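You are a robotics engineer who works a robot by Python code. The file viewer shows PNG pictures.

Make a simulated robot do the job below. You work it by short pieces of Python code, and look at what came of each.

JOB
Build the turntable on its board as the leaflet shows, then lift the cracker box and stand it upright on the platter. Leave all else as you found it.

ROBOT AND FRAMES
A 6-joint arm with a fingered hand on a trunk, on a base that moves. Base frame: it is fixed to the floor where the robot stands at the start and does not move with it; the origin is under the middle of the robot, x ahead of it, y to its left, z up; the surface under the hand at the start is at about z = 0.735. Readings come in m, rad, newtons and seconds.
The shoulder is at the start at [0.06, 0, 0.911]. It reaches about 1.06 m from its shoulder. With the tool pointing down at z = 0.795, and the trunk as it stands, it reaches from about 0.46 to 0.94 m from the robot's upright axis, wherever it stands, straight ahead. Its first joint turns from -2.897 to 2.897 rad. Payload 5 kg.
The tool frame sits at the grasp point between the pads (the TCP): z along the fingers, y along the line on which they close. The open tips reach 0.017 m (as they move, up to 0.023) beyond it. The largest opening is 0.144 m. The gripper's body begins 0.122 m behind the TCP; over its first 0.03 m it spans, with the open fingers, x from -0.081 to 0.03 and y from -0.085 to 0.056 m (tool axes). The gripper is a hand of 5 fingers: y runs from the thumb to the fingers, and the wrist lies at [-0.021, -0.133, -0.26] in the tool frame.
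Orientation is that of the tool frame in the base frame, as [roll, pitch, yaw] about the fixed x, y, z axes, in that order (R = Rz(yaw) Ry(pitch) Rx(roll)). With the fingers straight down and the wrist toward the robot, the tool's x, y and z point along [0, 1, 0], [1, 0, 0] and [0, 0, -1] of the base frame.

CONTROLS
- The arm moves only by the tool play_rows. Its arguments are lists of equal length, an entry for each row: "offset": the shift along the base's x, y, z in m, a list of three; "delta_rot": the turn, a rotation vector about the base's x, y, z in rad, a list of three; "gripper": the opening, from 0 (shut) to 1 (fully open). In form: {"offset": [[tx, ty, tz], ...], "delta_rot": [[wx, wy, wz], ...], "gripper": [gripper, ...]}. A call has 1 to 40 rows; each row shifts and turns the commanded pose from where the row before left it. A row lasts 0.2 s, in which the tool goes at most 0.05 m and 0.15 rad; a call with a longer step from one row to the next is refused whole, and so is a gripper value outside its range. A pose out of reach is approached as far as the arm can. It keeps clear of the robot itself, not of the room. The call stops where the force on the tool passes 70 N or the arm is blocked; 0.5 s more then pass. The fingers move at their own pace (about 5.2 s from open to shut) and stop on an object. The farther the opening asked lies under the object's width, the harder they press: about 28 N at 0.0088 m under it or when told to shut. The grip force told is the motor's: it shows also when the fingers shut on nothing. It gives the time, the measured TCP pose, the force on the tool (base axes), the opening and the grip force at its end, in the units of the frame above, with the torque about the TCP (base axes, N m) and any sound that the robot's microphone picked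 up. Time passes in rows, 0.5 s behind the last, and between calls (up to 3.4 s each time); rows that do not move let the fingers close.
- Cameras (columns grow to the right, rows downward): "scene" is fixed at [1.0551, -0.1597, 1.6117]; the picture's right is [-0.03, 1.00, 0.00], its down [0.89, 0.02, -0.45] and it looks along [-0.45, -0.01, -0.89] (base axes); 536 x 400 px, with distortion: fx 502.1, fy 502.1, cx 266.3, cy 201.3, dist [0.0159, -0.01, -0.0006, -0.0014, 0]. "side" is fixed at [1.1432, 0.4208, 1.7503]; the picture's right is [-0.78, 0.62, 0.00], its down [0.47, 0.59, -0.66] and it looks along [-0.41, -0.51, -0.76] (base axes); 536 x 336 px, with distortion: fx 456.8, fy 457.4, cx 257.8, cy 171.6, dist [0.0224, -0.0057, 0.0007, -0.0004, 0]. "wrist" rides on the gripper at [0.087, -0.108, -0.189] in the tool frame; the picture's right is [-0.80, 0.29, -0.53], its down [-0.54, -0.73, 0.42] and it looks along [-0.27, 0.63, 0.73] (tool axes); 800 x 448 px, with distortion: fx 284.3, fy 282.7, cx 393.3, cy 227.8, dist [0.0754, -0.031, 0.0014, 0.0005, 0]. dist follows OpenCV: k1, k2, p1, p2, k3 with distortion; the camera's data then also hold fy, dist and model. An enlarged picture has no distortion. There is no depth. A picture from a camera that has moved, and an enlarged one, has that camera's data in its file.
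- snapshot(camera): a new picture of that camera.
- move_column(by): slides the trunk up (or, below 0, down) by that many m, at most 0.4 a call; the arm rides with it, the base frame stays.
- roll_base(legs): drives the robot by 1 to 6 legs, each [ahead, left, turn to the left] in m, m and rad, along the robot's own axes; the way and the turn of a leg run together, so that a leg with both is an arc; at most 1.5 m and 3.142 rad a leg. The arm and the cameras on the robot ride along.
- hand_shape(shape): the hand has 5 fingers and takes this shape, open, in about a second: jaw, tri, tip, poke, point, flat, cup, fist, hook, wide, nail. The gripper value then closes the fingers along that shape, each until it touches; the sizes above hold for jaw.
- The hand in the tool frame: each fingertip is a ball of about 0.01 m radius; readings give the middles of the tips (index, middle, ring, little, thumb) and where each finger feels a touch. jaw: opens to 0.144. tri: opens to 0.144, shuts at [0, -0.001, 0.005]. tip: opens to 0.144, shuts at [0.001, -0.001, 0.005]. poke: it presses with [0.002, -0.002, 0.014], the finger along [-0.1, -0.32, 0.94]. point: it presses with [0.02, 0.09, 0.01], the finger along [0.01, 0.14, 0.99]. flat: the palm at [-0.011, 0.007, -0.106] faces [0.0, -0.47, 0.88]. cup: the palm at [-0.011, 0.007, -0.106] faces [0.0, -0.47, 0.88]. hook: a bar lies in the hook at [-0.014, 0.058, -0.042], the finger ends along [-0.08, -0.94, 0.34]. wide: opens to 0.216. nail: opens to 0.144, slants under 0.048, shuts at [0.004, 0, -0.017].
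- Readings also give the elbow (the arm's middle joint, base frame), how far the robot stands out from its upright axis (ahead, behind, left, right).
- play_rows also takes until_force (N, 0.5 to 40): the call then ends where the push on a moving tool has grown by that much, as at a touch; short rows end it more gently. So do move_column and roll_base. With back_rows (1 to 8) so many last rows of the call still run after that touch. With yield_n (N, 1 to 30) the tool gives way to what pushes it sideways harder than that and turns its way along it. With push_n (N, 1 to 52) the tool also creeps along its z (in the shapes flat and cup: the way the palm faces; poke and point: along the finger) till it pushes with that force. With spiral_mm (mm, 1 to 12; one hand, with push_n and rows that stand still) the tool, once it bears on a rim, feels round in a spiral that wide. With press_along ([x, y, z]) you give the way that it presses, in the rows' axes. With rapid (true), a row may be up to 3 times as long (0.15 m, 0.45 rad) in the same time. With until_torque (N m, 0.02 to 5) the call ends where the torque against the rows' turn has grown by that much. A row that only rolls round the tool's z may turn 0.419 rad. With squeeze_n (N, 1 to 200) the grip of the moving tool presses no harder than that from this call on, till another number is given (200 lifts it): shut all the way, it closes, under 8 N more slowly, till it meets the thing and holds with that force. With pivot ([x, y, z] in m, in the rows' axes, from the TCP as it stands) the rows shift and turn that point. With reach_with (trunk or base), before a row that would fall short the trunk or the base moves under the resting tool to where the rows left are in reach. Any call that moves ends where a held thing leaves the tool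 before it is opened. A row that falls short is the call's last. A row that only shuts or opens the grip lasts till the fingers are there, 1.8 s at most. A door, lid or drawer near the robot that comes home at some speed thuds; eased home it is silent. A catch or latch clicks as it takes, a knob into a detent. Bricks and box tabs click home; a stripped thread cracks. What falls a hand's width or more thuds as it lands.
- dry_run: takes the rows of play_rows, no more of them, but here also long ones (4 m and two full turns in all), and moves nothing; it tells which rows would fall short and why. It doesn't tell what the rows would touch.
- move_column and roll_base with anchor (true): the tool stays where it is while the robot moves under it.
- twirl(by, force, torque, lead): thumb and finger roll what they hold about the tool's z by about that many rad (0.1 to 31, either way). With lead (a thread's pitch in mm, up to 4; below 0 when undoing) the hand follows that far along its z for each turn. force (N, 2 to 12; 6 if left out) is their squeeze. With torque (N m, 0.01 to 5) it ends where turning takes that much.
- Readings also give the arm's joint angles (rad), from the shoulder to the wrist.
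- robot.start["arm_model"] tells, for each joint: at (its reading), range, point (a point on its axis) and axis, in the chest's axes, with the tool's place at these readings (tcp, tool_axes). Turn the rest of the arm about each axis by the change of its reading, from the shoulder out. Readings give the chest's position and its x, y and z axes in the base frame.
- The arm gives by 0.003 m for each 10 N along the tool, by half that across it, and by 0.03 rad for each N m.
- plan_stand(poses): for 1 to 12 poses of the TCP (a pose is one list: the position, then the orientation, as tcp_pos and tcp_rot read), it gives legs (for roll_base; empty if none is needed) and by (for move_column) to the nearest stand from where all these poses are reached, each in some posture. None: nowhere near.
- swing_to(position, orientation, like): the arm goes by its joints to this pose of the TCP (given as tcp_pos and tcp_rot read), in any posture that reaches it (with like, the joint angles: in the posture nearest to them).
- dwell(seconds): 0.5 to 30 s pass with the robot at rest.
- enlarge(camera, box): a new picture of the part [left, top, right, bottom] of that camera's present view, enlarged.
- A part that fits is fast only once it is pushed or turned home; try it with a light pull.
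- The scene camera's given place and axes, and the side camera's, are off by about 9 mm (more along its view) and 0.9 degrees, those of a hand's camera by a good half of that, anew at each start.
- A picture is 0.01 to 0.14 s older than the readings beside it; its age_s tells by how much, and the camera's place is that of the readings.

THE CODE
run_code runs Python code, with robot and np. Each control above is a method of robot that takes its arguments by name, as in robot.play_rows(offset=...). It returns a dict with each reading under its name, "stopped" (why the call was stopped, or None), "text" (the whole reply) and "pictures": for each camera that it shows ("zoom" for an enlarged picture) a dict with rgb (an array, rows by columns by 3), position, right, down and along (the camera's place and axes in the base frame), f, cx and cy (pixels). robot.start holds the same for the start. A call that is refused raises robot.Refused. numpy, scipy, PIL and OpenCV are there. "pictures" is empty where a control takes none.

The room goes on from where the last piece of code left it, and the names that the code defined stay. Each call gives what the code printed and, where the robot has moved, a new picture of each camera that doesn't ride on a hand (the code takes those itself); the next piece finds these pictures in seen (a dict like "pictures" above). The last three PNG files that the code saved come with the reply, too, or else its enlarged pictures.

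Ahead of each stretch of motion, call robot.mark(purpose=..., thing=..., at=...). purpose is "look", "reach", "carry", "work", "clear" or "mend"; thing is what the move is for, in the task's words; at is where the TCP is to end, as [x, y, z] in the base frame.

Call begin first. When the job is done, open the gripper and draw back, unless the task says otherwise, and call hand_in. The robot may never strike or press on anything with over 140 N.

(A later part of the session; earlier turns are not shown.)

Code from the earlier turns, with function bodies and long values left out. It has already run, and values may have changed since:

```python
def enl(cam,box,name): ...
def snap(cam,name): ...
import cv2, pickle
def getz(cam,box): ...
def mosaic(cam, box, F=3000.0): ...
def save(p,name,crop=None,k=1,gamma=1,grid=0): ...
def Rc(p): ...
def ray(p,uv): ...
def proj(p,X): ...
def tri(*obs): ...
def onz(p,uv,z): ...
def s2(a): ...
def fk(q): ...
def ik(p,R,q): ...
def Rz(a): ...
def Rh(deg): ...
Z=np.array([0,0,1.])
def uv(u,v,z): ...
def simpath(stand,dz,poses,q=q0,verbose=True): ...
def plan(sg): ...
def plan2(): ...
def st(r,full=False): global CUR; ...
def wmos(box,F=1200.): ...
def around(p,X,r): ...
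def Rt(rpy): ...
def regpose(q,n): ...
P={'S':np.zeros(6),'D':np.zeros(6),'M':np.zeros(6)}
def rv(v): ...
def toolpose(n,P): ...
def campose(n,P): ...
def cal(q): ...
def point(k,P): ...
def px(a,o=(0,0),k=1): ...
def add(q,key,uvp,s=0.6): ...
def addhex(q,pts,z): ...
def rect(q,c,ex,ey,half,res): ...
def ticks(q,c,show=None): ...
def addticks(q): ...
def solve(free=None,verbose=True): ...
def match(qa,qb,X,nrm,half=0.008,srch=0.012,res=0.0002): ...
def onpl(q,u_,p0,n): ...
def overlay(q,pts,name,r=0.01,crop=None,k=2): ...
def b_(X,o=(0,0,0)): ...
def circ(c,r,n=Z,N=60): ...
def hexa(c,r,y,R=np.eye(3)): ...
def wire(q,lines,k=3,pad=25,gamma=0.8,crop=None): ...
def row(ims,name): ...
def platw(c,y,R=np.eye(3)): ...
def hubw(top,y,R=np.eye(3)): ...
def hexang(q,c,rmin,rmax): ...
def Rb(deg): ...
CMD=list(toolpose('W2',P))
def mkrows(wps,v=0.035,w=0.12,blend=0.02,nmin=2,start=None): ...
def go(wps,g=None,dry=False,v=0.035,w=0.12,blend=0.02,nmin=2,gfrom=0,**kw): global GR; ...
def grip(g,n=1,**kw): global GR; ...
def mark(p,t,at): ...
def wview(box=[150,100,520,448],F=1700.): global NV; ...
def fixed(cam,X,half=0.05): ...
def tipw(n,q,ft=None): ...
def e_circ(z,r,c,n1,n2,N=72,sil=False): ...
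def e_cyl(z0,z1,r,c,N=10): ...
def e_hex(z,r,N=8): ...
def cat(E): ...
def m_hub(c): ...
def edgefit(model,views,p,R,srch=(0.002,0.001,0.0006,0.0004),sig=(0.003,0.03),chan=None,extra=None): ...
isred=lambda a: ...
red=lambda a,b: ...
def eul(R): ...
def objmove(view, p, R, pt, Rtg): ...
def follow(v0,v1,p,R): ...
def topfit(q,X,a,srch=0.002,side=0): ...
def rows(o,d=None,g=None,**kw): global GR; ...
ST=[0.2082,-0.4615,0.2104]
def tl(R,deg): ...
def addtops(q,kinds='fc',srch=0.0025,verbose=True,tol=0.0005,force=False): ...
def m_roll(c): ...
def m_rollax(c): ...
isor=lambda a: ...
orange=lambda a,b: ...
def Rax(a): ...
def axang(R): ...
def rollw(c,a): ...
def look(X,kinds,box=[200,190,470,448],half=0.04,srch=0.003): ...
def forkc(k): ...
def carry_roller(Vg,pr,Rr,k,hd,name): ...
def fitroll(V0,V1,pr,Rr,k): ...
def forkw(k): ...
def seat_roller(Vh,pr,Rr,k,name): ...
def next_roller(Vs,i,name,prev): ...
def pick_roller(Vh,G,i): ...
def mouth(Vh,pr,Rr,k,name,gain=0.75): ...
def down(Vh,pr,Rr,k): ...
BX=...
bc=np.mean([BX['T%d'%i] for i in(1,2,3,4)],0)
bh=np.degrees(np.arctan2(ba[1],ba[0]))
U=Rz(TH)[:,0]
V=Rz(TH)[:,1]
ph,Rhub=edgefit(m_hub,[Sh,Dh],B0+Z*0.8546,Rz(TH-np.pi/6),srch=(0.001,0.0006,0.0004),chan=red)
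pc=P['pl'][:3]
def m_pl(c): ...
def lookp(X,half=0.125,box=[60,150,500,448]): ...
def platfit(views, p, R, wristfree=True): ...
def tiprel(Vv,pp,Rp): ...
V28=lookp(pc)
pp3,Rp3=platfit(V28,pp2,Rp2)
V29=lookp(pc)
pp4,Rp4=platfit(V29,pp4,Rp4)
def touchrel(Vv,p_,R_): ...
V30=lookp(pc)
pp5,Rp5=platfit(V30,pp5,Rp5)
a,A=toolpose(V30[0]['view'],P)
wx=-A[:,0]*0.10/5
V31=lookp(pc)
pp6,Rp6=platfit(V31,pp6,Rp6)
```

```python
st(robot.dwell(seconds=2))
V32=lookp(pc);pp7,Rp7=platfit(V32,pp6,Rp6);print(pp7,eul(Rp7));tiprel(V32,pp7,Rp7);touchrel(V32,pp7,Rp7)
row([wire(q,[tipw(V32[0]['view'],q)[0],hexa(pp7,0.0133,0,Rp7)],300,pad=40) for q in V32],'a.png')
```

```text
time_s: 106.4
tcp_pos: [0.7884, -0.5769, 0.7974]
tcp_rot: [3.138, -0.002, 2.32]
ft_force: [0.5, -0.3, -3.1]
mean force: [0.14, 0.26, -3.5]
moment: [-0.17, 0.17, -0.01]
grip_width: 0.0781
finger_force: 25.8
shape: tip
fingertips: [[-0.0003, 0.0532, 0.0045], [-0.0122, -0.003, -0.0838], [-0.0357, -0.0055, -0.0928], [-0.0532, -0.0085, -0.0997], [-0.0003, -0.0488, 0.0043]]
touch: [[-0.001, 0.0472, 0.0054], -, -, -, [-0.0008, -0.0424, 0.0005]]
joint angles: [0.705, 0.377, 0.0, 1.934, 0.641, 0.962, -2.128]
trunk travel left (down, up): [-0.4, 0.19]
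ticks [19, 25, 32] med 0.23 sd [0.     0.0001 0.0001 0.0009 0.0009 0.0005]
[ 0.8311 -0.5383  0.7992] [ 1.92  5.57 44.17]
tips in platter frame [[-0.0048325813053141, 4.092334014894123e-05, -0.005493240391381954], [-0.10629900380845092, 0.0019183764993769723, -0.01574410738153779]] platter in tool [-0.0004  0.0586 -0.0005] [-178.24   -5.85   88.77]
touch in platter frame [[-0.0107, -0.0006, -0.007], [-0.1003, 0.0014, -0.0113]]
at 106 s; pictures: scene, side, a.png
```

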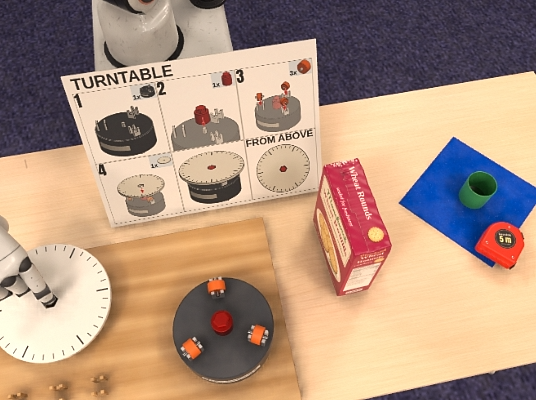

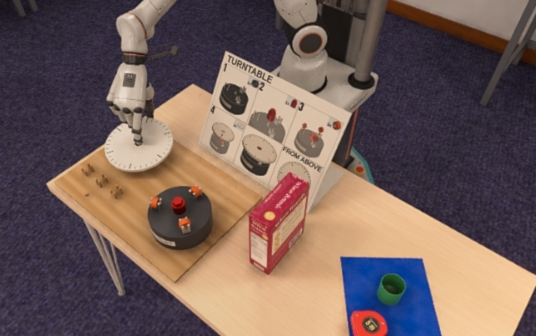

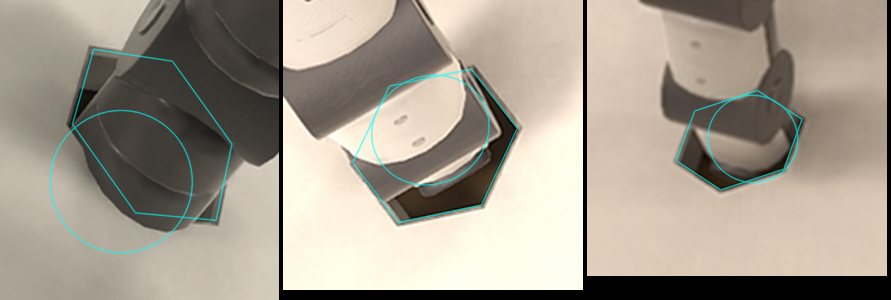

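```python
HYaw=np.radians(-17.43+60)
RT=Rz(HYaw)@rv([0,np.radians(-2.0),0])
tp,tR=objmove(V32[0]['view'],pp7,Rp7,ph+Z*0.019,RT);a,A=CMD
wp=[(a*[1,1,0]+Z*(tp[2]+0.016),tR),(tp+Z*0.022,tR),(tp,tR)]
simpath(ST,0.08,[('w',)+w_ for w_ in wp],np.array(CUR['joint angles']))
o,d=mkrows(wp,0.02,0.06,0.035);t=robot.dry_run(offset=o.tolist(),delta_rot=d.tolist(),gripper=[0]*len(o))['text'];assert t.startswith('every row'),t
mark('carry','platter',tp-Z*0.004)
go(wp,v=0.02,w=0.06,blend=0.035)
V33=lookp(ph+Z*0.02);pp8,Rp8=platfit(V33,*follow(V32[0]['view'],V33[0]['view'],pp7,Rp7));pp8,Rp8=platfit(V33,pp8,Rp8);print(pp8,eul(Rp8),'hole bottom - hub top',pp8-Rp8[:,2]*0.01-ph);tiprel(V33,pp8,Rp8);touchrel(V33,pp8,Rp8)
row([V33[1]['rgb'],V33[2]['rgb']],'a.png')
```

```text
w        q=[ 0.76  0.23  1.96  0.68  1.1  -2.19] err=0.0000 sv=0.106/0.115 leaf=0.225 dq=0.01
w        q=[ 0.11  0.15  2.05  0.9   0.55 -1.61] err=0.0000 sv=0.059/0.059 leaf=0.199 dq=0.05
w        q=[ 0.11  0.18  2.07  1.    0.52 -1.7 ] err=0.0000 sv=0.055/0.055 leaf=0.204 dq=0.01
time_s: 112.1
tcp_pos: [0.8262, -0.2805, 0.8673]
tcp_rot: [2.998, 0.026, 2.291]
ft_force: [-0.1, -0.2, -4.1]
moment: [-0.17, 0.17, 0.03]
grip_width: 0.0782
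finger_force: 26.0
shape: tip
fingertips: [[-0.0003, 0.0532, 0.0045], [-0.0122, -0.003, -0.0838], [-0.0357, -0.0055, -0.0928], [-0.0532, -0.0085, -0.0997], [0.0004, -0.0491, 0.0041]]
touch: [[-0.0006, 0.0459, 0.004], -, -, -, [0.0, -0.042, 0.0009]]
joint angles: [0.106, 0.171, 0.0, 2.079, 1.018, 0.518, -1.719]
joints allow a turn about the tool's z of: [0.349, -1.571]
trunk travel left (down, up): [-0.4, 0.19]
rows 24 cmd [ 0.8268 -0.2812  0.8651] err [-0.0006  0.0007  0.0022] [ 0.0053 -0.0033 -0.0003]
ticks [19, 28, 32] med 0.3 sd [0.     0.     0.0001 0.0009 0.0008 0.0003]
ticks [19, 28, 32] med 0.27 sd [0.     0.     0.0001 0.0009 0.0008 0.0003]
[ 0.8701 -0.2429  0.8762] [ 0.13 -2.5  42.2 ] hole bottom - hub top [-0.      0.0004  0.0117]
tips in platter frame [[-0.004782508505390558, 6.20129947483432e-06, -0.005441989430593846], [-0.10657638184994833, 0.002087015547491653, -0.015422849192027379]] platter in tool [-0.0004  0.0585 -0.0004] [-178.14   -5.78   89.05]
touch in platter frame [[-0.0121, -0.0002, -0.0057], [-0.0998, 0.0017, -0.0115]]
at 112 s; pictures: scene, side, a.png
```

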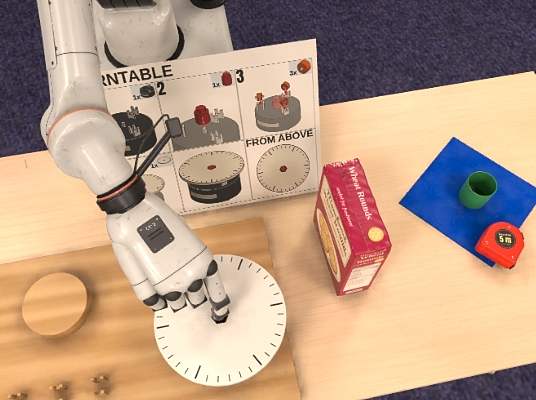

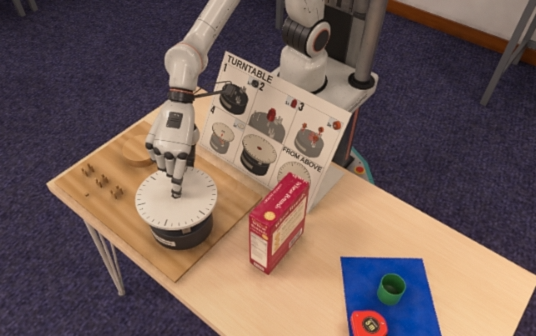

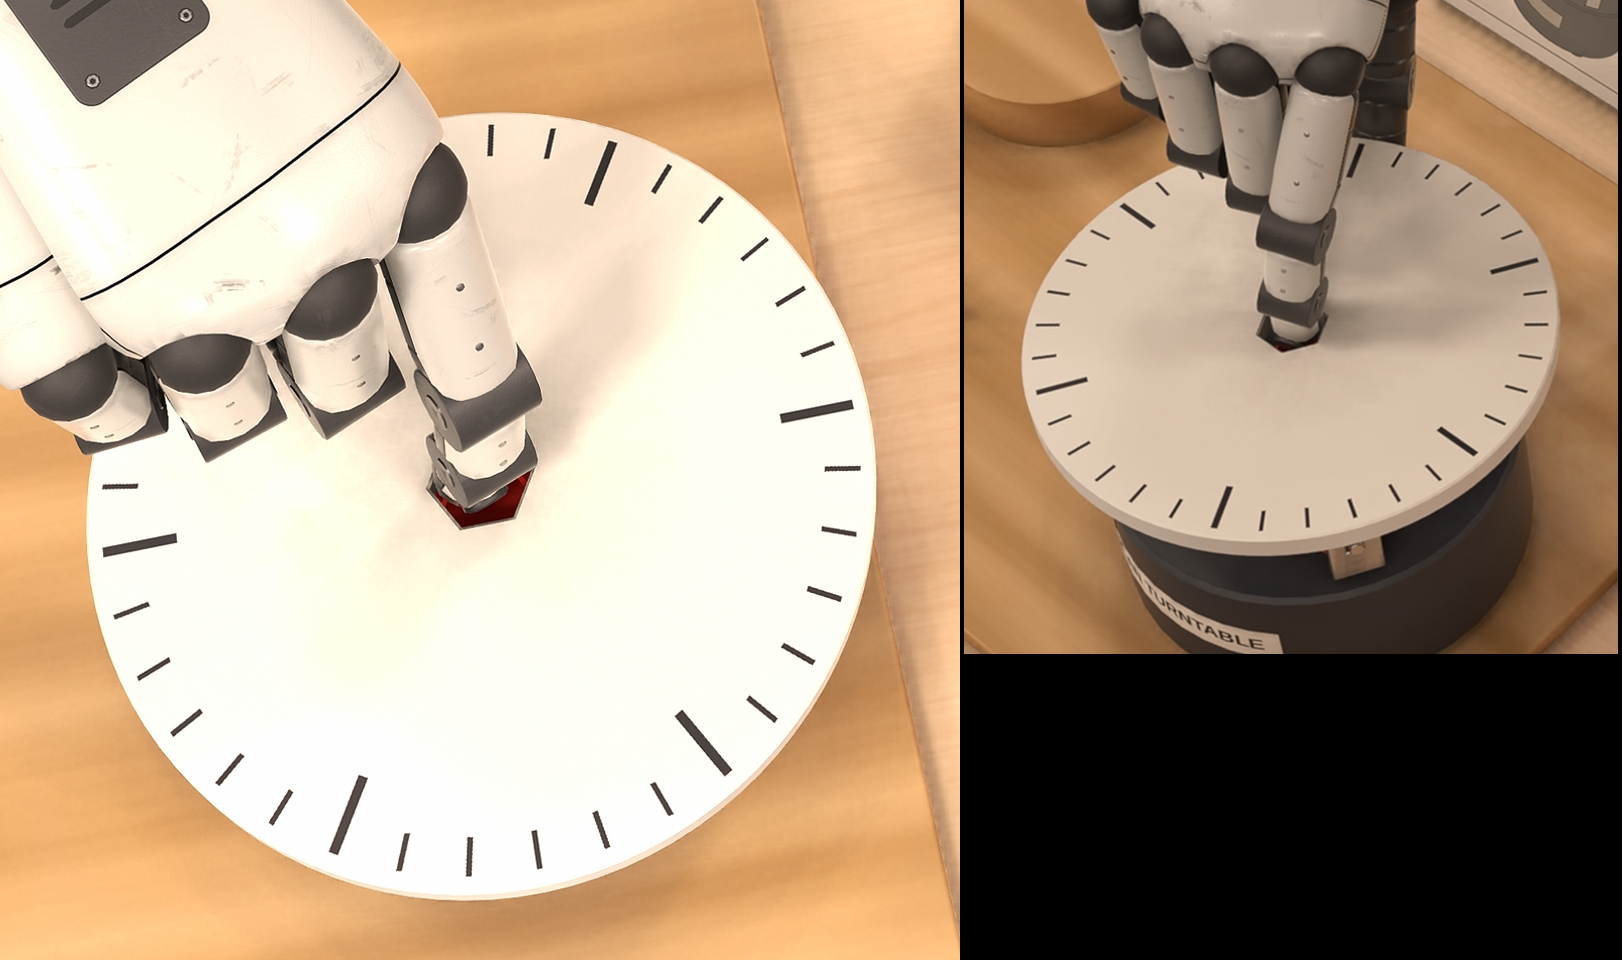

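```python
a,A=toolpose(V33[0]['view'],P)
mark('work','platter onto the hub',a-Z*0.007)
rows([[0,-0.0002,-.002],[0,0,-.002],[0,0,-.0015],[0,0,-.001],[0,0,-.0005]],until_force=4)
V34=lookp(ph+Z*0.02);pp9,Rp9=platfit(V34,*follow(V33[0]['view'],V34[0]['view'],pp8,Rp8));print(pp9,eul(Rp9),'hole bottom - hub top',pp9-Rp9[:,2]*0.01-ph);tiprel(V34,pp9,Rp9);touchrel(V34,pp9,Rp9)
row([wire(q,[hexa(ph,0.0111,HYaw),hexa(pp9-Rp9[:,2]*0.01,0.0133,0,Rp9)],400,pad=30) for q in V34[1:]],'a.png')
```

```text
time_s: 113.6
tcp_pos: [0.8262, -0.2809, 0.8602]
tcp_rot: [2.991, 0.031, 2.291]
ft_force: [0.1, -0.2, -0.9]
moment: [-0.04, 0.04, -0.03]
grip_width: 0.0782
finger_force: 25.8
shape: tip
fingertips: [[-0.0003, 0.0532, 0.0045], [-0.0122, -0.003, -0.0838], [-0.0357, -0.0055, -0.0928], [-0.0532, -0.0085, -0.0997], [0.0004, -0.0491, 0.0041]]
touch: [[-0.0002, 0.0478, 0.0063], -, -, -, [0.0006, -0.0424, 0.0012]]
joint angles: [0.106, 0.18, 0.0, 2.089, 1.073, 0.504, -1.773]
joints allow a turn about the tool's z of: [0.349, -1.571]
trunk travel left (down, up): [-0.4, 0.19]
ticks [19, 28, 32] med 0.21 sd [0.     0.     0.0001 0.0009 0.0008 0.0003]
[ 0.8704 -0.2433  0.87  ] [ 0.05 -2.75 42.13] hole bottom - hub top [0.0003 0.0001 0.0054]
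tips in platter frame [[-0.004780149592217313, 9.829476666472546e-05, -0.005452752424475396], [-0.10657778145990329, 0.002048804245127087, -0.015421586804959884]] platter in tool [-0.0005  0.0585 -0.0004] [-178.11   -5.78   89.12]
touch in platter frame [[-0.01, 0.0002, -0.0078], [-0.1002, 0.0023, -0.0119]]
at 114 s; pictures: scene, side, a.png
```

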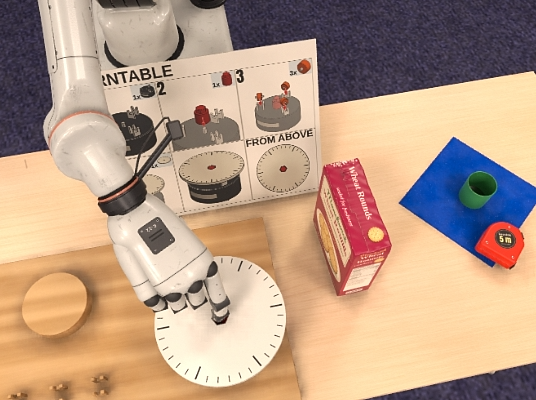

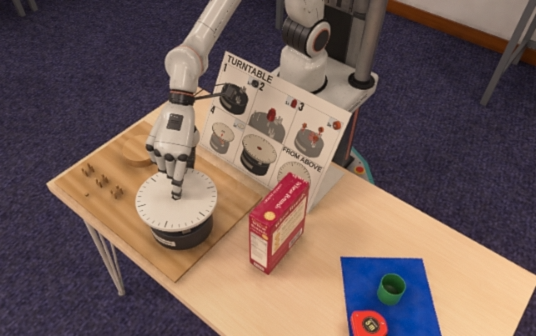

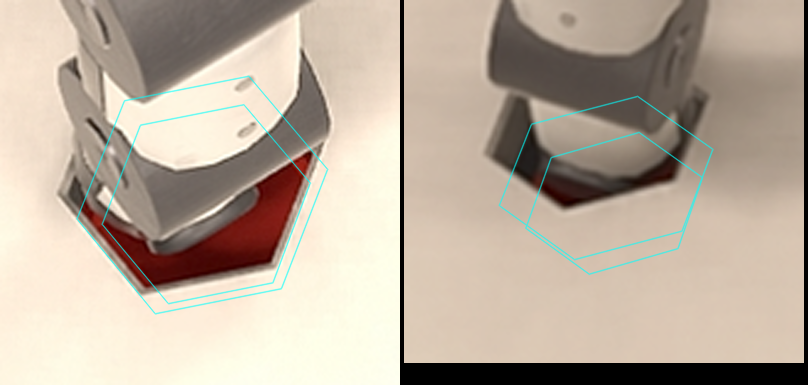

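```python
grip(0.645,n=1)
V35=lookp(ph+Z*0.01);ppA,RpA=platfit(V35[1:],ph+Z*0.001,Rz(HYaw));ppA,RpA=platfit(V35,ppA,RpA);print(ppA,eul(RpA),'top - hub top',ppA-ph)
row([V35[1]['rgb'],V35[2]['rgb']],'a.png')
```

```text
time_s: 115.1
tcp_pos: [0.8267, -0.2789, 0.8594]
tcp_rot: [2.99, 0.031, 2.291]
ft_force: [-0.3, 0.1, 0.5]
mean force: [-0.11, -0.33, 0.06]
moment: [-0.02, -0.01, 0.03]
grip_width: 0.0932
finger_force: 0.0
shape: tip
fingertips: [[0.0, 0.056, 0.0061], [-0.0123, -0.0045, -0.0682], [-0.0344, -0.0111, -0.0822], [-0.0524, -0.0116, -0.0883], [0.0001, -0.0582, 0.0036]]
joint angles: [0.106, 0.18, 0.0, 2.089, 1.08, 0.503, -1.78]
joints allow a turn about the tool's z of: [0.349, -1.571]
trunk travel left (down, up): [-0.4, 0.19]
ticks [28, 32] med 0.18 sd [0.     0.     0.0001 0.001  0.001  0.0003]
ticks [20, 28, 32] med 0.18 sd [0.     0.     0.0001 0.0009 0.0009 0.0003]
[ 0.8713 -0.2422  0.8557] [-0.06 -0.02 42.46] top - hub top [0.0009 0.0008 0.0011]
at 115 s; pictures: scene, side, a.png
```

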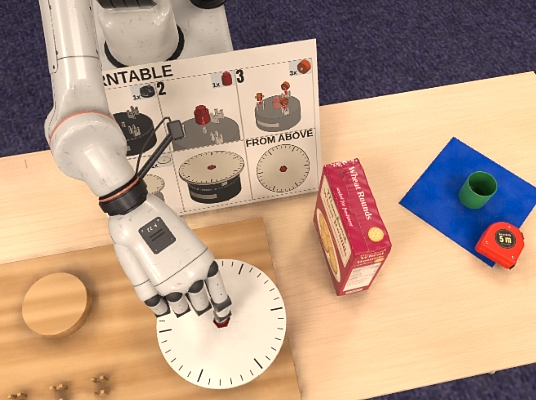

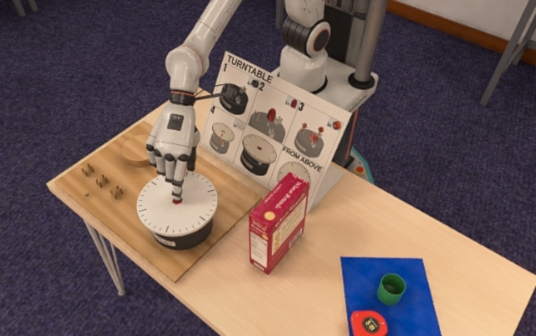

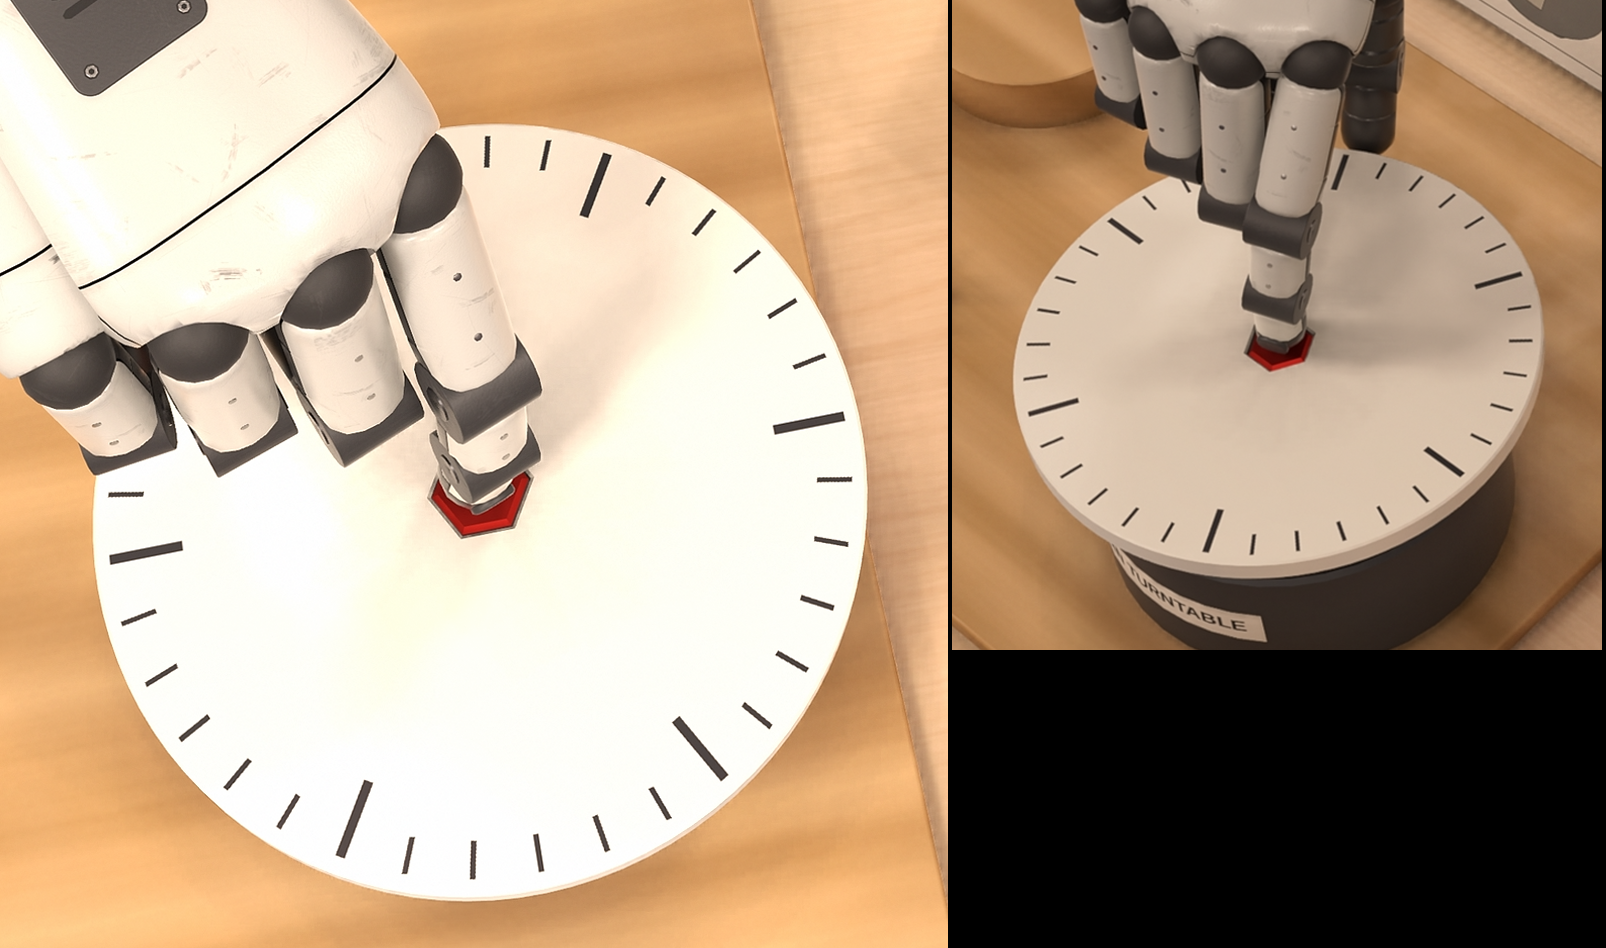

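```python
a,A=toolpose(V35[0]['view'],P);CMD[:]=[a.copy(),A.copy()]
RBX=Rh(bh+90);GB=np.r_[bc[:2],0.917]
up=np.r_[(a+0.2*(GB-a))[:2],0.985]
mark('clear','platter',up)
go([(a+Z*0.045,A),(up,Rb(55))],v=0.025,blend=0.03)
mark('reach','cracker box',GB)
st(robot.hand_shape(shape='tri'));GR=1.0;CMD[:]=[np.array(CUR['tcp_pos']),Rt(CUR['tcp_rot'])]
wp=[(np.r_[GB[:2],1.005],RBX),(np.r_[GB[:2],0.975],RBX)]
o,d=mkrows(wp+[(GB,RBX)],0.025,0.1,0.03);t=robot.dry_run(offset=o.tolist(),delta_rot=d.tolist(),gripper=[.55]*len(o))['text'];assert t.startswith('every row'),t
go(wp,g=0.55,v=0.025,w=0.1,blend=0.03)
Wb=wview([120,60,520,448],1200.);Sb=fixed('scene',bc,0.12);Db=fixed('side',bc,0.12)
BT=np.array([BX[k] for k in('T1','T2','T3','T4','T1')])
row([wire(q,[BT]+tipw(Wb['view'],q),560) for q in (Wb,Sb,Db)],'a.png')
```

```text
time_s: 117.4
tcp_pos: [0.8037, -0.2317, 0.9853]
tcp_rot: [-3.138, -0.004, 2.747]
ft_force: [-0.6, 0.5, -0.5]
moment: [0.0, -0.01, 0.01]
grip_width: 0.0927
finger_force: 0.2
shape: tip
fingertips: [[0.0, 0.056, 0.0061], [-0.0124, -0.0049, -0.0669], [-0.035, -0.0101, -0.0778], [-0.0516, -0.0118, -0.0877], [0.0001, -0.0582, 0.0036]]
joint angles: [0.04, 0.201, 0.0, 1.67, 0.326, 1.173, -1.611]
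joints allow a turn about the tool's z of: [3.142, -1.222]
trunk travel left (down, up): [-0.4, 0.19]
rows 9 cmd [ 0.804 -0.232  0.985] err [-0.0003  0.0003  0.0003] [-0.0018  0.0051 -0.0012]
time_s: 118.3
tcp_pos: [0.8037, -0.2317, 0.9848]
tcp_rot: [-3.138, -0.006, 2.747]
ft_force: [-0.8, 0.5, 1.2]
moment: [0.01, -0.01, -0.02]
grip_width: 0.1364
finger_force: 0.0
shape: tri
fingertips: [[0.0117, 0.0804, 0.004], [-0.0118, 0.0735, 0.0067], [-0.035, -0.0101, -0.0778], [-0.0516, -0.0118, -0.0877], [0.0, -0.0818, 0.0028]]
joint angles: [0.04, 0.201, 0.0, 1.67, 0.328, 1.173, -1.611]
trunk travel left (down, up): [-0.4, 0.19]
time_s: 121.5
tcp_pos: [0.7126, -0.0393, 0.9742]
tcp_rot: [-3.141, 0.001, -2.887]
ft_force: [-0.6, -0.1, 1.0]
moment: [0.01, -0.03, -0.04]
grip_width: 0.0782
finger_force: 0.0
shape: tri
fingertips: [[0.0118, 0.0485, 0.0064], [-0.0128, 0.0504, 0.0069], [-0.035, -0.0101, -0.0778], [-0.0516, -0.0118, -0.0877], [0.0001, -0.0513, 0.0037]]
joint angles: [-0.311, 0.382, 0.0, 1.452, 0.267, 1.417, -1.927]
joints allow a turn about the tool's z of: [3.316, -0.873]
trunk travel left (down, up): [-0.4, 0.19]
rows 13 cmd [ 0.7124 -0.0391  0.975 ] err [ 0.0002 -0.0002 -0.0008] [-0.0003 -0.0011 -0.0015]
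at 121 s; pictures: scene, side, a.png
```

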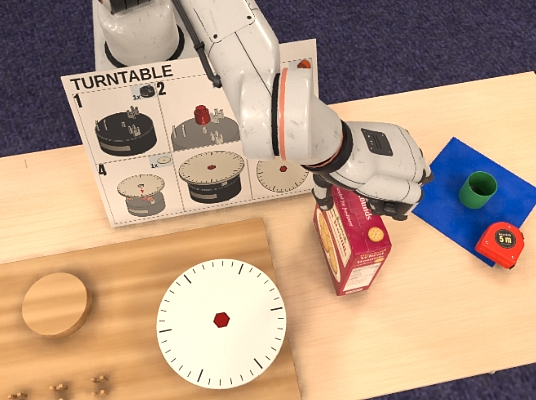

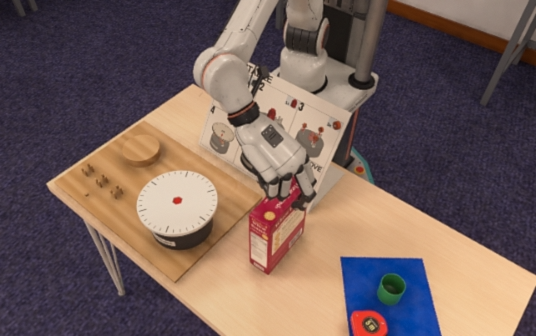

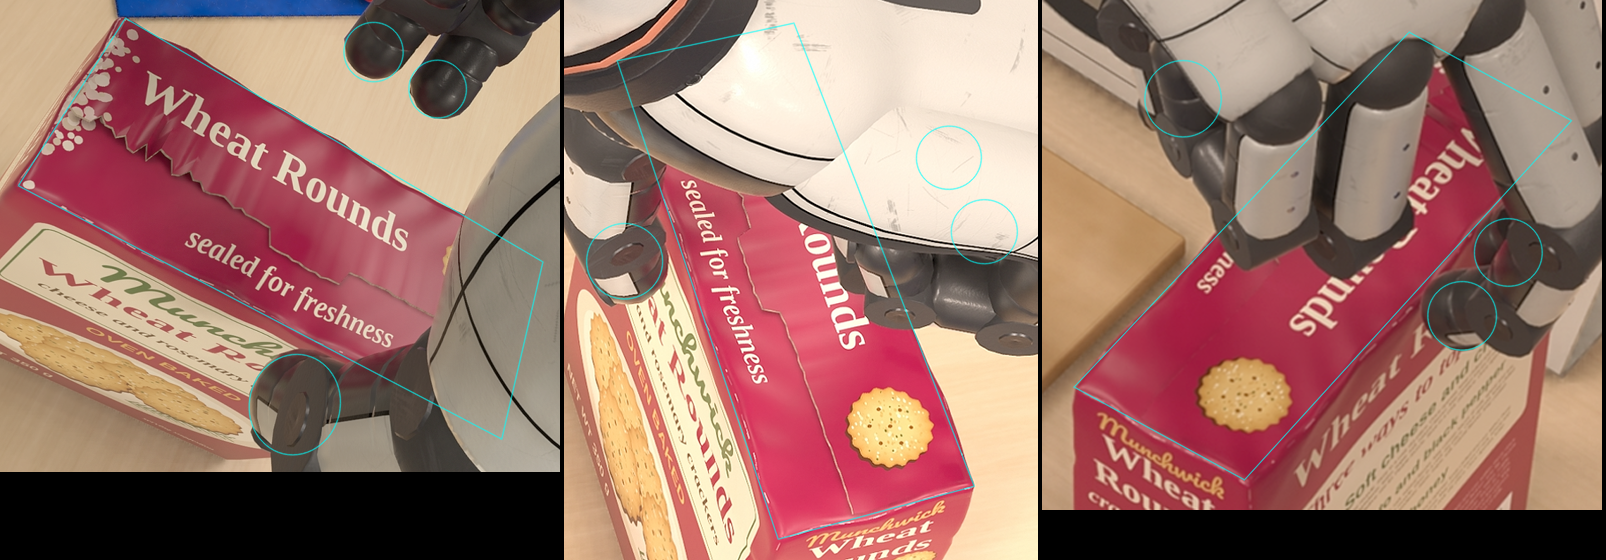

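```python
GB=np.r_[bc[:2],0.919]
go([(GB,RBX)],v=0.015)
grip(0,n=2,squeeze_n=18)
Wc=wview([120,60,520,448],1200.);Db=fixed('side',bc-Z*0.08,0.16)
row([wire(q,[BT],560,pad=60) for q in (Wc,)]+[Db['rgb']],'a.png')
RB2=Rh(bh+70);TB=np.r_[ppA[:2],0.919+0.8557-0.7360]
wp=[(GB+Z*0.15,RBX),(TB+Z*0.035,RB2),(TB+Z*0.010,RB2)]
go(wp,dry=True,v=0.022,w=0.08,blend=0.03)
simpath(ST,0.08,[('w',)+w_ for w_ in wp],np.array(CUR['joint angles']))
```

```text
time_s: 123.2
tcp_pos: [0.7116, -0.0386, 0.9179]
tcp_rot: [-3.141, 0.001, -2.887]
ft_force: [0.1, 0.5, 0.4]
moment: [0.0, 0.02, -0.01]
grip_width: 0.0782
finger_force: 0.1
shape: tri
fingertips: [[0.0118, 0.0485, 0.0064], [-0.0128, 0.0504, 0.0069], [-0.035, -0.0101, -0.0778], [-0.0516, -0.0118, -0.0877], [0.0001, -0.0513, 0.0037]]
joint angles: [-0.312, 0.419, 0.0, 1.541, 0.346, 1.297, -1.97]
joints allow a turn about the tool's z of: [0.873, -0.873]
trunk travel left (down, up): [-0.4, 0.19]
rows 7 cmd [ 0.7124 -0.0391  0.919 ] err [-0.0008  0.0005 -0.0011] [-0.0003 -0.0011 -0.0015]
time_s: 125.1
tcp_pos: [0.7116, -0.0386, 0.9177]
tcp_rot: [-3.141, 0.001, -2.887]
ft_force: [0.5, -0.5, 0.1]
mean force: [0.03, 0.6, 0.25]
moment: [-0.02, -0.01, -0.01]
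grip_width: 0.053
finger_force: 17.9
shape: tri
fingertips: [[0.0125, 0.0359, 0.0046], [-0.0123, 0.0363, 0.0052], [-0.0349, -0.0101, -0.0873], [-0.0509, -0.0108, -0.0949], [-0.0003, -0.039, 0.0038]]
touch: [[0.0123, 0.0294, 0.0052], [-0.0122, 0.0287, 0.0058], -, -, [-0.0002, -0.0299, 0.0031]]
joint angles: [-0.312, 0.419, 0.0, 1.541, 0.347, 1.297, -1.97]
joints allow a turn about the tool's z of: [0.873, -0.873]
trunk travel left (down, up): [-0.4, 0.19]
23 every row is in reach
fingertips at the last pose, as now bent (base frame): [[0.862, -0.205, 1.043], [0.886, -0.207, 1.042], [0.904, -0.255, 1.135], [0.92, -0.257, 1.143], [0.867, -0.281, 1.044]]
w        q=[-0.31  0.37  1.24  0.14  1.65 -1.88] err=0.0000 sv=0.092/0.092 leaf=0.213 dq=0.03
w        q=[ 0.09  0.52  1.01  0.08  1.78 -1.93] err=0.0000 sv=0.076/0.076 leaf=0.196 dq=0.03
w        q=[ 0.09  0.51  1.09  0.12  1.71 -1.94] err=0.0000 sv=0.076/0.081 leaf=0.196 dq=0.01
at 125 s; pictures: scene, side, a.png
```

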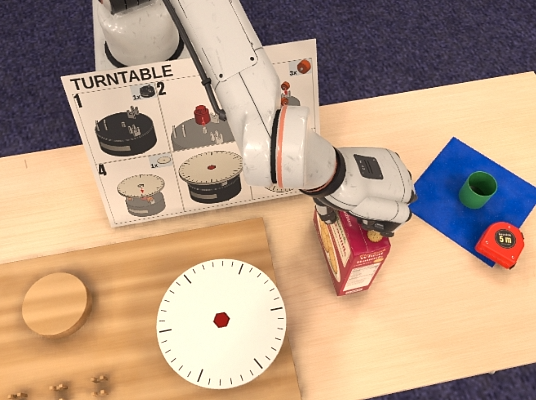

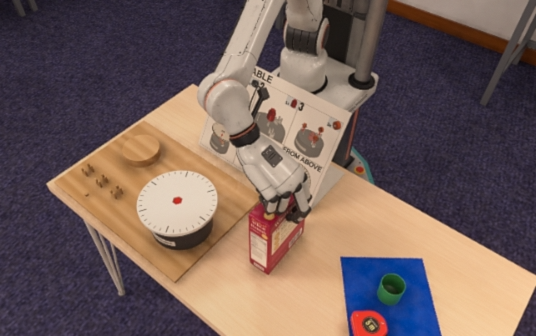

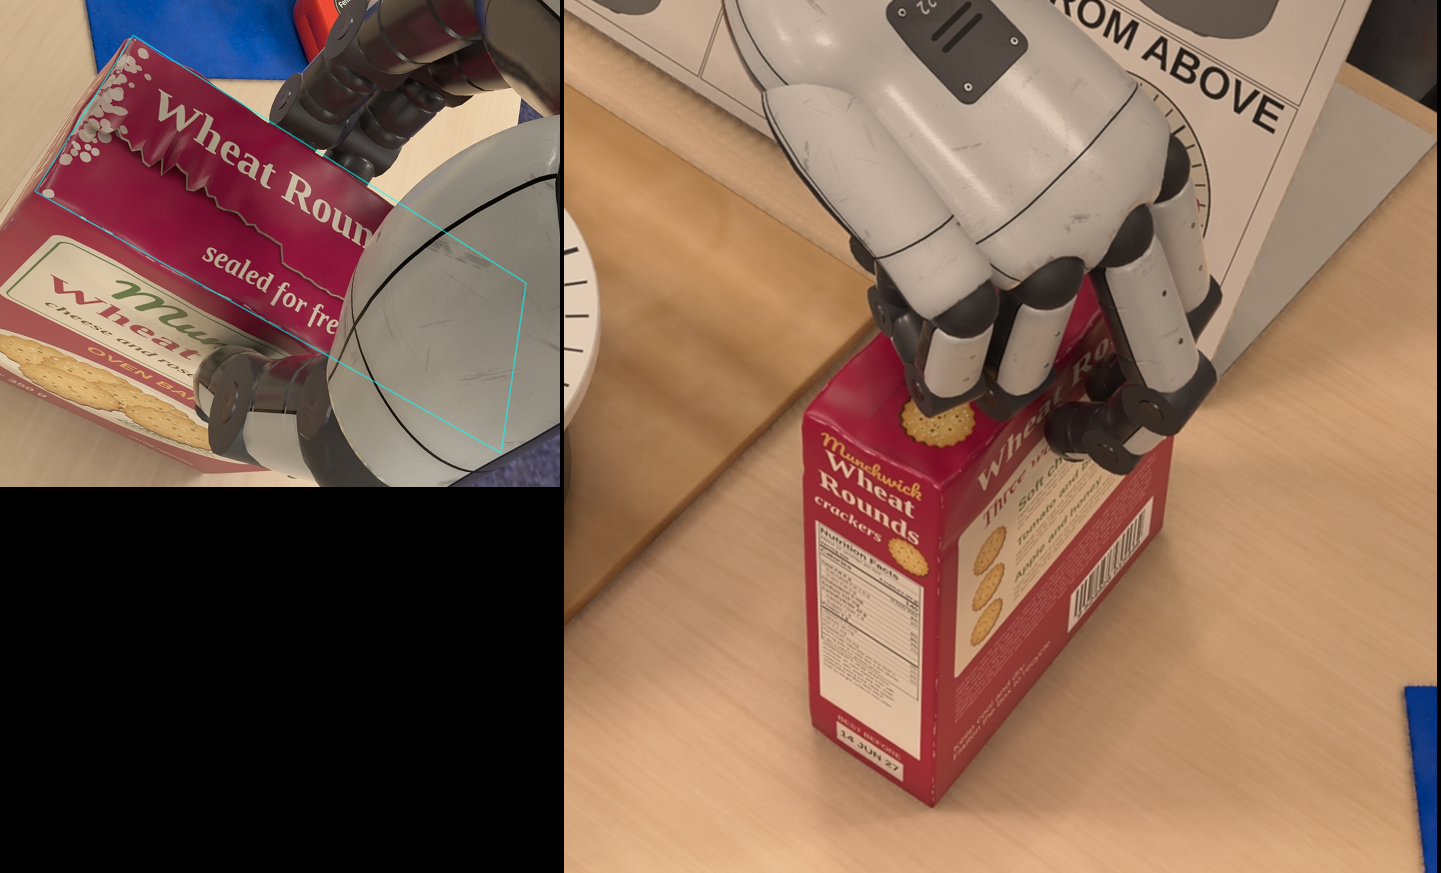

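```python
CMD[:]=toolpose(Wc['view'],P)
TB=np.r_[ph[:2],CMD[0][2]+0.8557-0.7355]
mark('carry','cracker box',TB)
go([(CMD[0]+Z*0.155,RBX),(TB+Z*0.038,RB2),(TB+Z*0.014,RB2)],v=0.022,w=0.08,blend=0.03)
Wd=wview([120,60,520,448],1200.);Dc=fixed('side',ppA+Z*0.09,0.17);Sc=fixed('scene',ppA+Z*0.08,0.15)
a,A=toolpose(Wc['view'],P);b,B=toolpose(Wd['view'],P);mv=lambda X:(np.array(X)-a)@A@B.T+b
BB=BT*[1,1,0]+Z*0.7355
L=[mv(BT),mv(BB)]+[mv([BT[i],BB[i]]) for i in range(4)]
print(mv(BB),mv(BB[:4]).mean(0)-ppA)
row([wire(q,L,750,pad=80) for q in (Sc,Dc)],'a.png');row([wire(Wd,L,800,pad=80)],'b.png')
```

```text
time_s: 130.1
tcp_pos: [0.872, -0.2423, 1.0517]
tcp_rot: [-3.136, 0.001, 3.054]
ft_force: [0.4, -0.5, -4.4]
moment: [0.02, 0.0, -0.01]
grip_width: 0.0523
finger_force: 18.4
shape: tri
fingertips: [[0.0121, 0.0363, 0.0056], [-0.0123, 0.0363, 0.0052], [-0.0356, -0.0061, -0.0929], [-0.0528, -0.0076, -0.1007], [-0.0003, -0.039, 0.0038]]
touch: [[0.0115, 0.0291, 0.0064], [-0.0127, 0.0287, 0.0053], -, -, [-0.0007, -0.0319, 0.0038]]
joint angles: [0.093, 0.508, 0.0, 1.079, 0.105, 1.724, -1.944]
joints allow a turn about the tool's z of: [3.142, -0.524]
trunk travel left (down, up): [-0.4, 0.19]
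rows 23 cmd [ 0.8704 -0.2431  1.0527] err [ 0.0016  0.0008 -0.001 ] [-0.0057 -0.0005  0.0054]
[[ 0.7908 -0.2656  0.8698]
 [ 0.7956 -0.2101  0.8695]
 [ 0.9517 -0.2233  0.8693]
 [ 0.9475 -0.279   0.8696]
 [ 0.7908 -0.2656  0.8698]] [ 0.0001 -0.0023  0.0139]
at 130 s; pictures: scene, side, a.png, b.png
```

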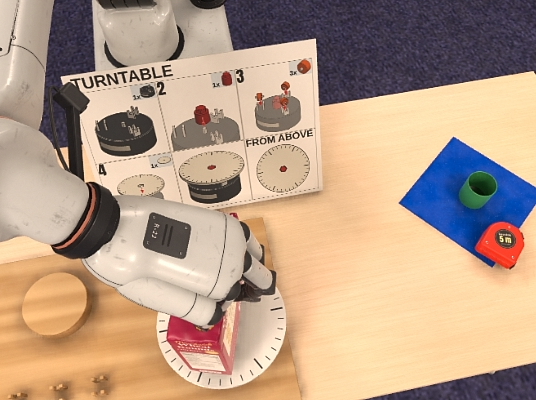

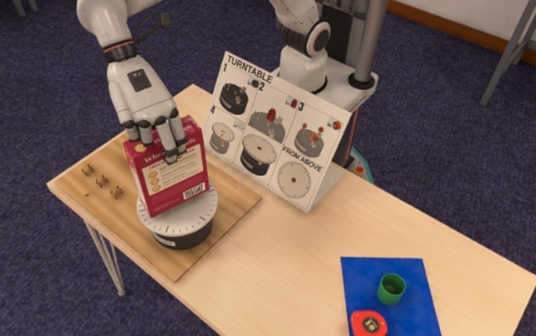

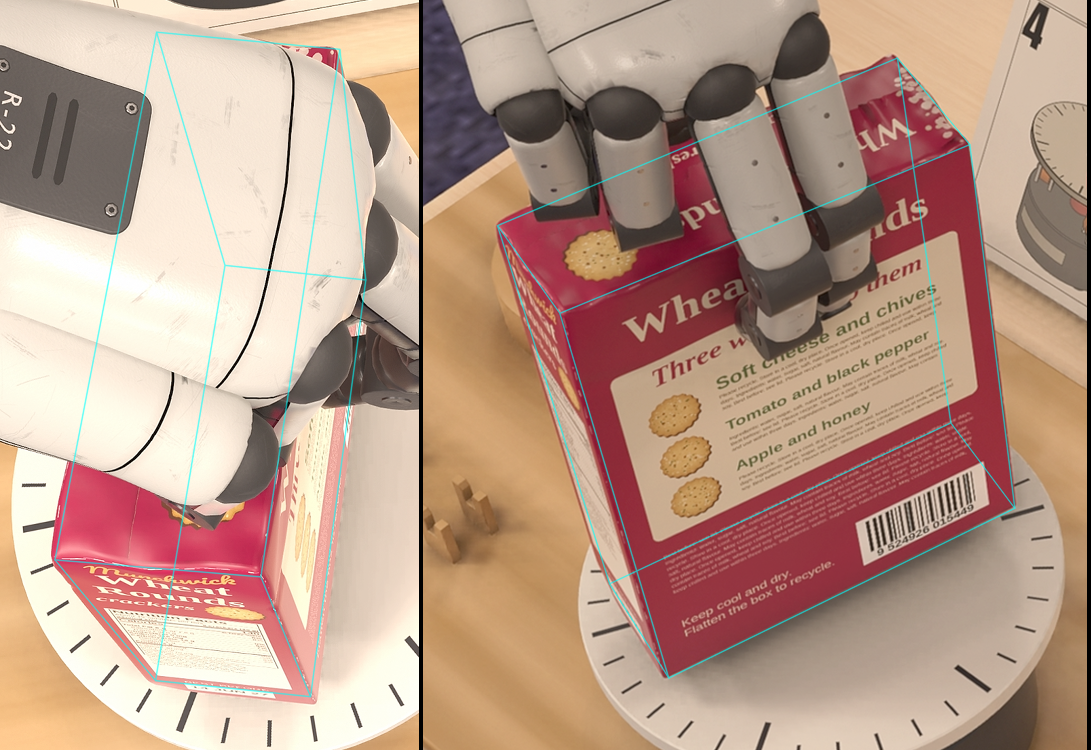

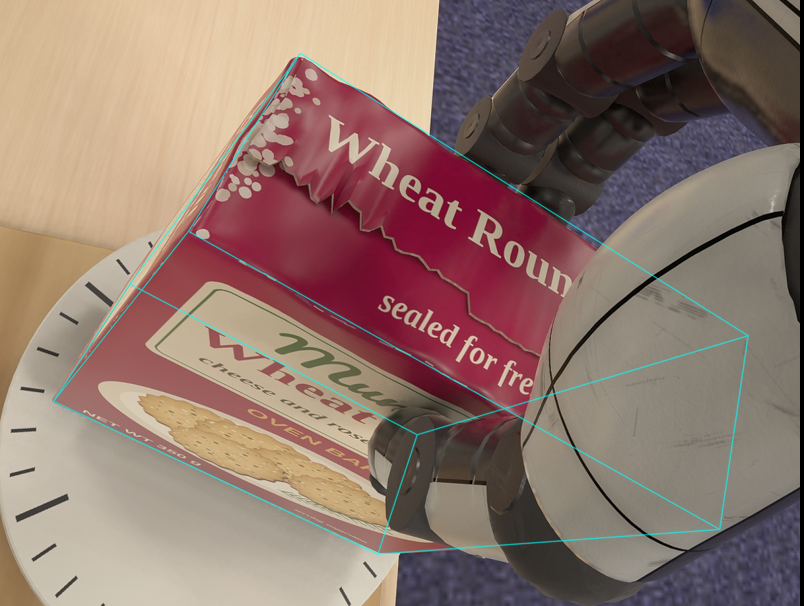

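```python
rows([[-0.0005,0.001,-.003],[-0.0005,0.001,-.004],[0,0,-.003],[0,0,-.002],[0,0,-.0015],[0,0,-.001],[0,0,-.001]],until_force=5)
We=wview([120,60,520,448],1200.);Dc=fixed('side',ppA+Z*0.09,0.17)
b,B=toolpose(We['view'],P);L=[mv(BT),mv(BB)];print(mv(BB[:4]).mean(0)-ppA)
row([wire(q,L,600,pad=80) for q in (We,Dc)],'a.png')
```

```text
time_s: 131.8
tcp_pos: [0.8699, -0.2419, 1.0376]
tcp_rot: [-3.136, 0.003, 3.054]
ft_force: [-0.7, -0.2, -3.2]
moment: [0.02, -0.01, 0.02]
grip_width: 0.0523
finger_force: 17.9
shape: tri
fingertips: [[0.0121, 0.0363, 0.0056], [-0.0123, 0.0363, 0.0052], [-0.0356, -0.0061, -0.0929], [-0.0528, -0.0076, -0.1007], [-0.0003, -0.039, 0.0038]]
touch: [[0.012, 0.0293, 0.0062], [-0.0122, 0.0292, 0.0065], -, -, [0.0002, -0.0307, 0.0039]]
joint angles: [0.091, 0.497, 0.0, 1.129, 0.127, 1.679, -1.948]
joints allow a turn about the tool's z of: [3.142, -0.524]
trunk travel left (down, up): [-0.4, 0.19]
[-0.0013 -0.0017  0.    ]
at 132 s; pictures: scene, side, a.png
```

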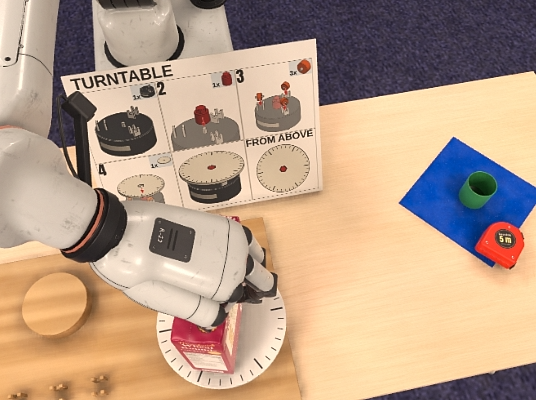

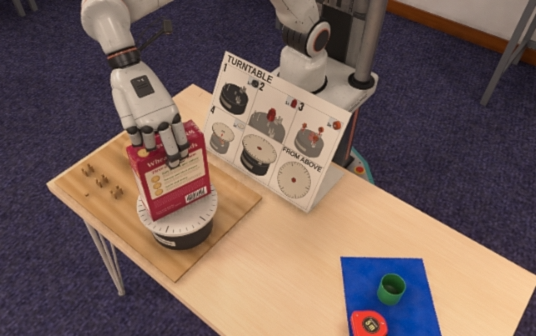

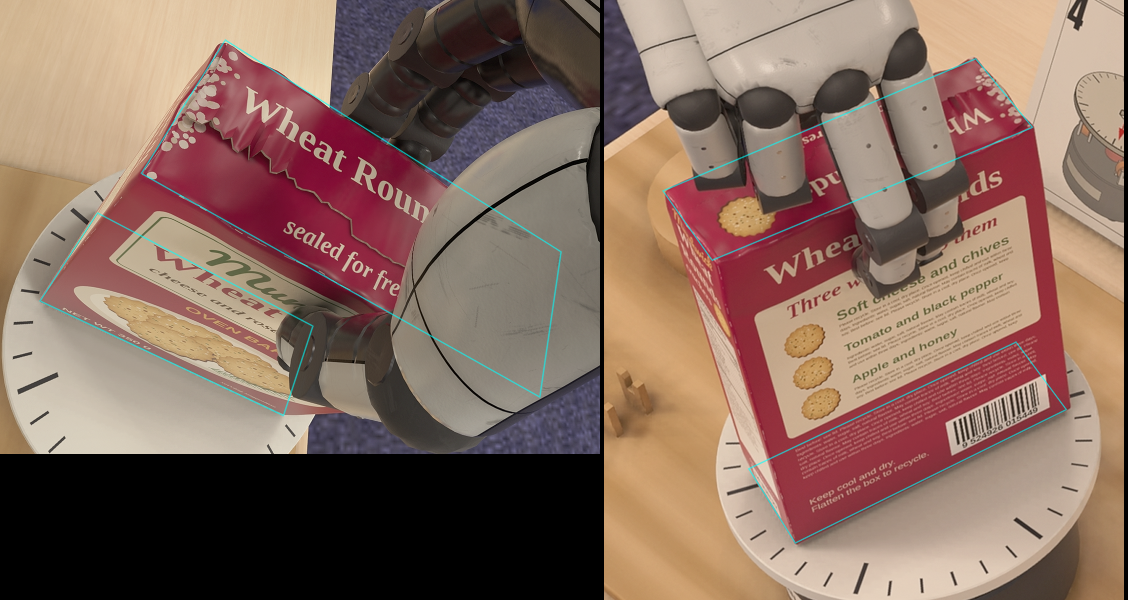

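```python
r=rows([[0,0,-.001],[0,0,-.001]],until_force=5)
if r['ft_force'][2]>-1.8:
    a,A=CMD[0].copy(),CMD[1].copy();end=a+Z*0.11-U*0.10-V*0.14
    mark('clear','cracker box',end)
    grip(0.6,n=1);CMD[:]=[a,A]
    wp=[(a+Z*0.085,A),(end,Rb(50))]
    o,d=mkrows(wp,0.025,0.1,0.025);t=robot.dry_run(offset=o.tolist(),delta_rot=d.tolist(),gripper=[1]*len(o))['text'];assert t.startswith('every row'),t
    go(wp,g=1.0,v=0.025,w=0.1,blend=0.025)
    Se=fixed('scene',ppA+Z*0.06,0.16);De=fixed('side',ppA+Z*0.05,0.2)
    pe,Re=platfit([Se,De],ppA,RpA);print(pe,eul(Re))
    row([cv2.resize(Se['rgb'],None,fx=0.7,fy=0.7),cv2.resize(De['rgb'],None,fx=0.8,fy=0.8)],'a.png')
```

```text
time_s: 132.7
tcp_pos: [0.8707, -0.2424, 1.0369]
tcp_rot: [-3.136, 0.003, 3.054]
ft_force: [-0.7, 0.6, -2.9]
moment: [-0.04, 0.04, 0.03]
grip_width: 0.0523
finger_force: 18.3
shape: tri
fingertips: [[0.0121, 0.0363, 0.0056], [-0.0123, 0.0363, 0.0052], [-0.0356, -0.0061, -0.0929], [-0.0528, -0.0076, -0.1007], [-0.0003, -0.039, 0.0038]]
touch: [[0.0117, 0.0292, 0.0052], [-0.0121, 0.0286, 0.0056], -, -, [0.0002, -0.0311, 0.0041]]
joint angles: [0.091, 0.497, 0.0, 1.134, 0.131, 1.674, -1.95]
joints allow a turn about the tool's z of: [3.142, -0.524]
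trunk travel left (down, up): [-0.4, 0.19]
at 133 s; pictures: scene, side
```

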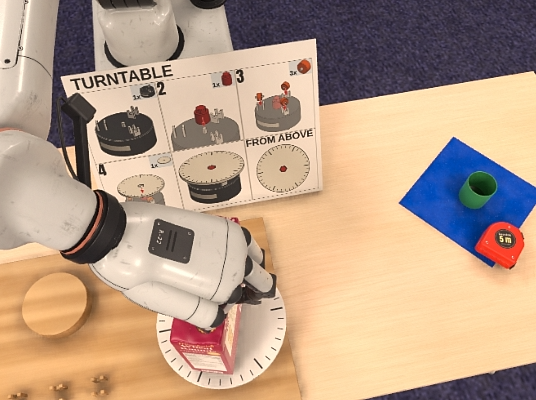

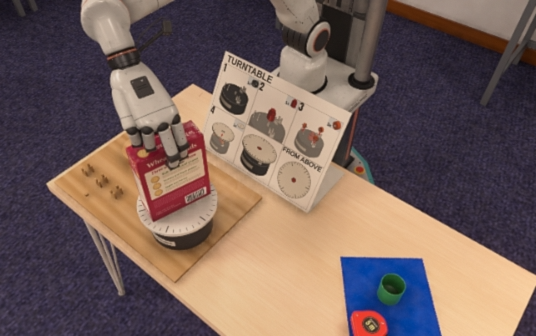

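```python
Se=fixed('scene',ppA,0.12);De=fixed('side',ppA,0.12)
pe,Re=platfit([Se,De],ppA,RpA);print(pe,eul(Re))
if np.abs(eul(Re)[:2]).max()<0.5: r=rows([[0,0,-.001],[0,0,-.001],[0,0,-.0005]],until_force=4)
save(De,'a.png',k=1.3)
```

```text
ticks [20, 18] med 0.09 sd [0.     0.     0.0002 0.0021 0.0016 0.0005]
[ 0.8713 -0.2423  0.8556] [ 0.    0.01 42.44]
time_s: 134.0
tcp_pos: [0.8707, -0.2426, 1.0368]
tcp_rot: [-3.136, 0.003, 3.054]
ft_force: [0.4, 0.1, -2.0]
moment: [0.04, -0.01, 0.01]
grip_width: 0.0523
finger_force: 18.0
shape: tri
fingertips: [[0.0121, 0.0363, 0.0056], [-0.0123, 0.0363, 0.0052], [-0.0356, -0.0061, -0.0929], [-0.0528, -0.0076, -0.1007], [-0.0003, -0.039, 0.0038]]
touch: [[0.0119, 0.0293, 0.006], [-0.0124, 0.0286, 0.0064], -, -, [0.0006, -0.0298, 0.0028]]
joint angles: [0.091, 0.497, 0.0, 1.134, 0.131, 1.676, -1.95]
joints allow a turn about the tool's z of: [3.142, -0.524]
trunk travel left (down, up): [-0.4, 0.19]
stopped in row 3: the force on the tool changed by as much as was asked; the commanded pose now lies on the row's line, as far along as the tool got
at 134 s; pictures: scene, side, a.png
```

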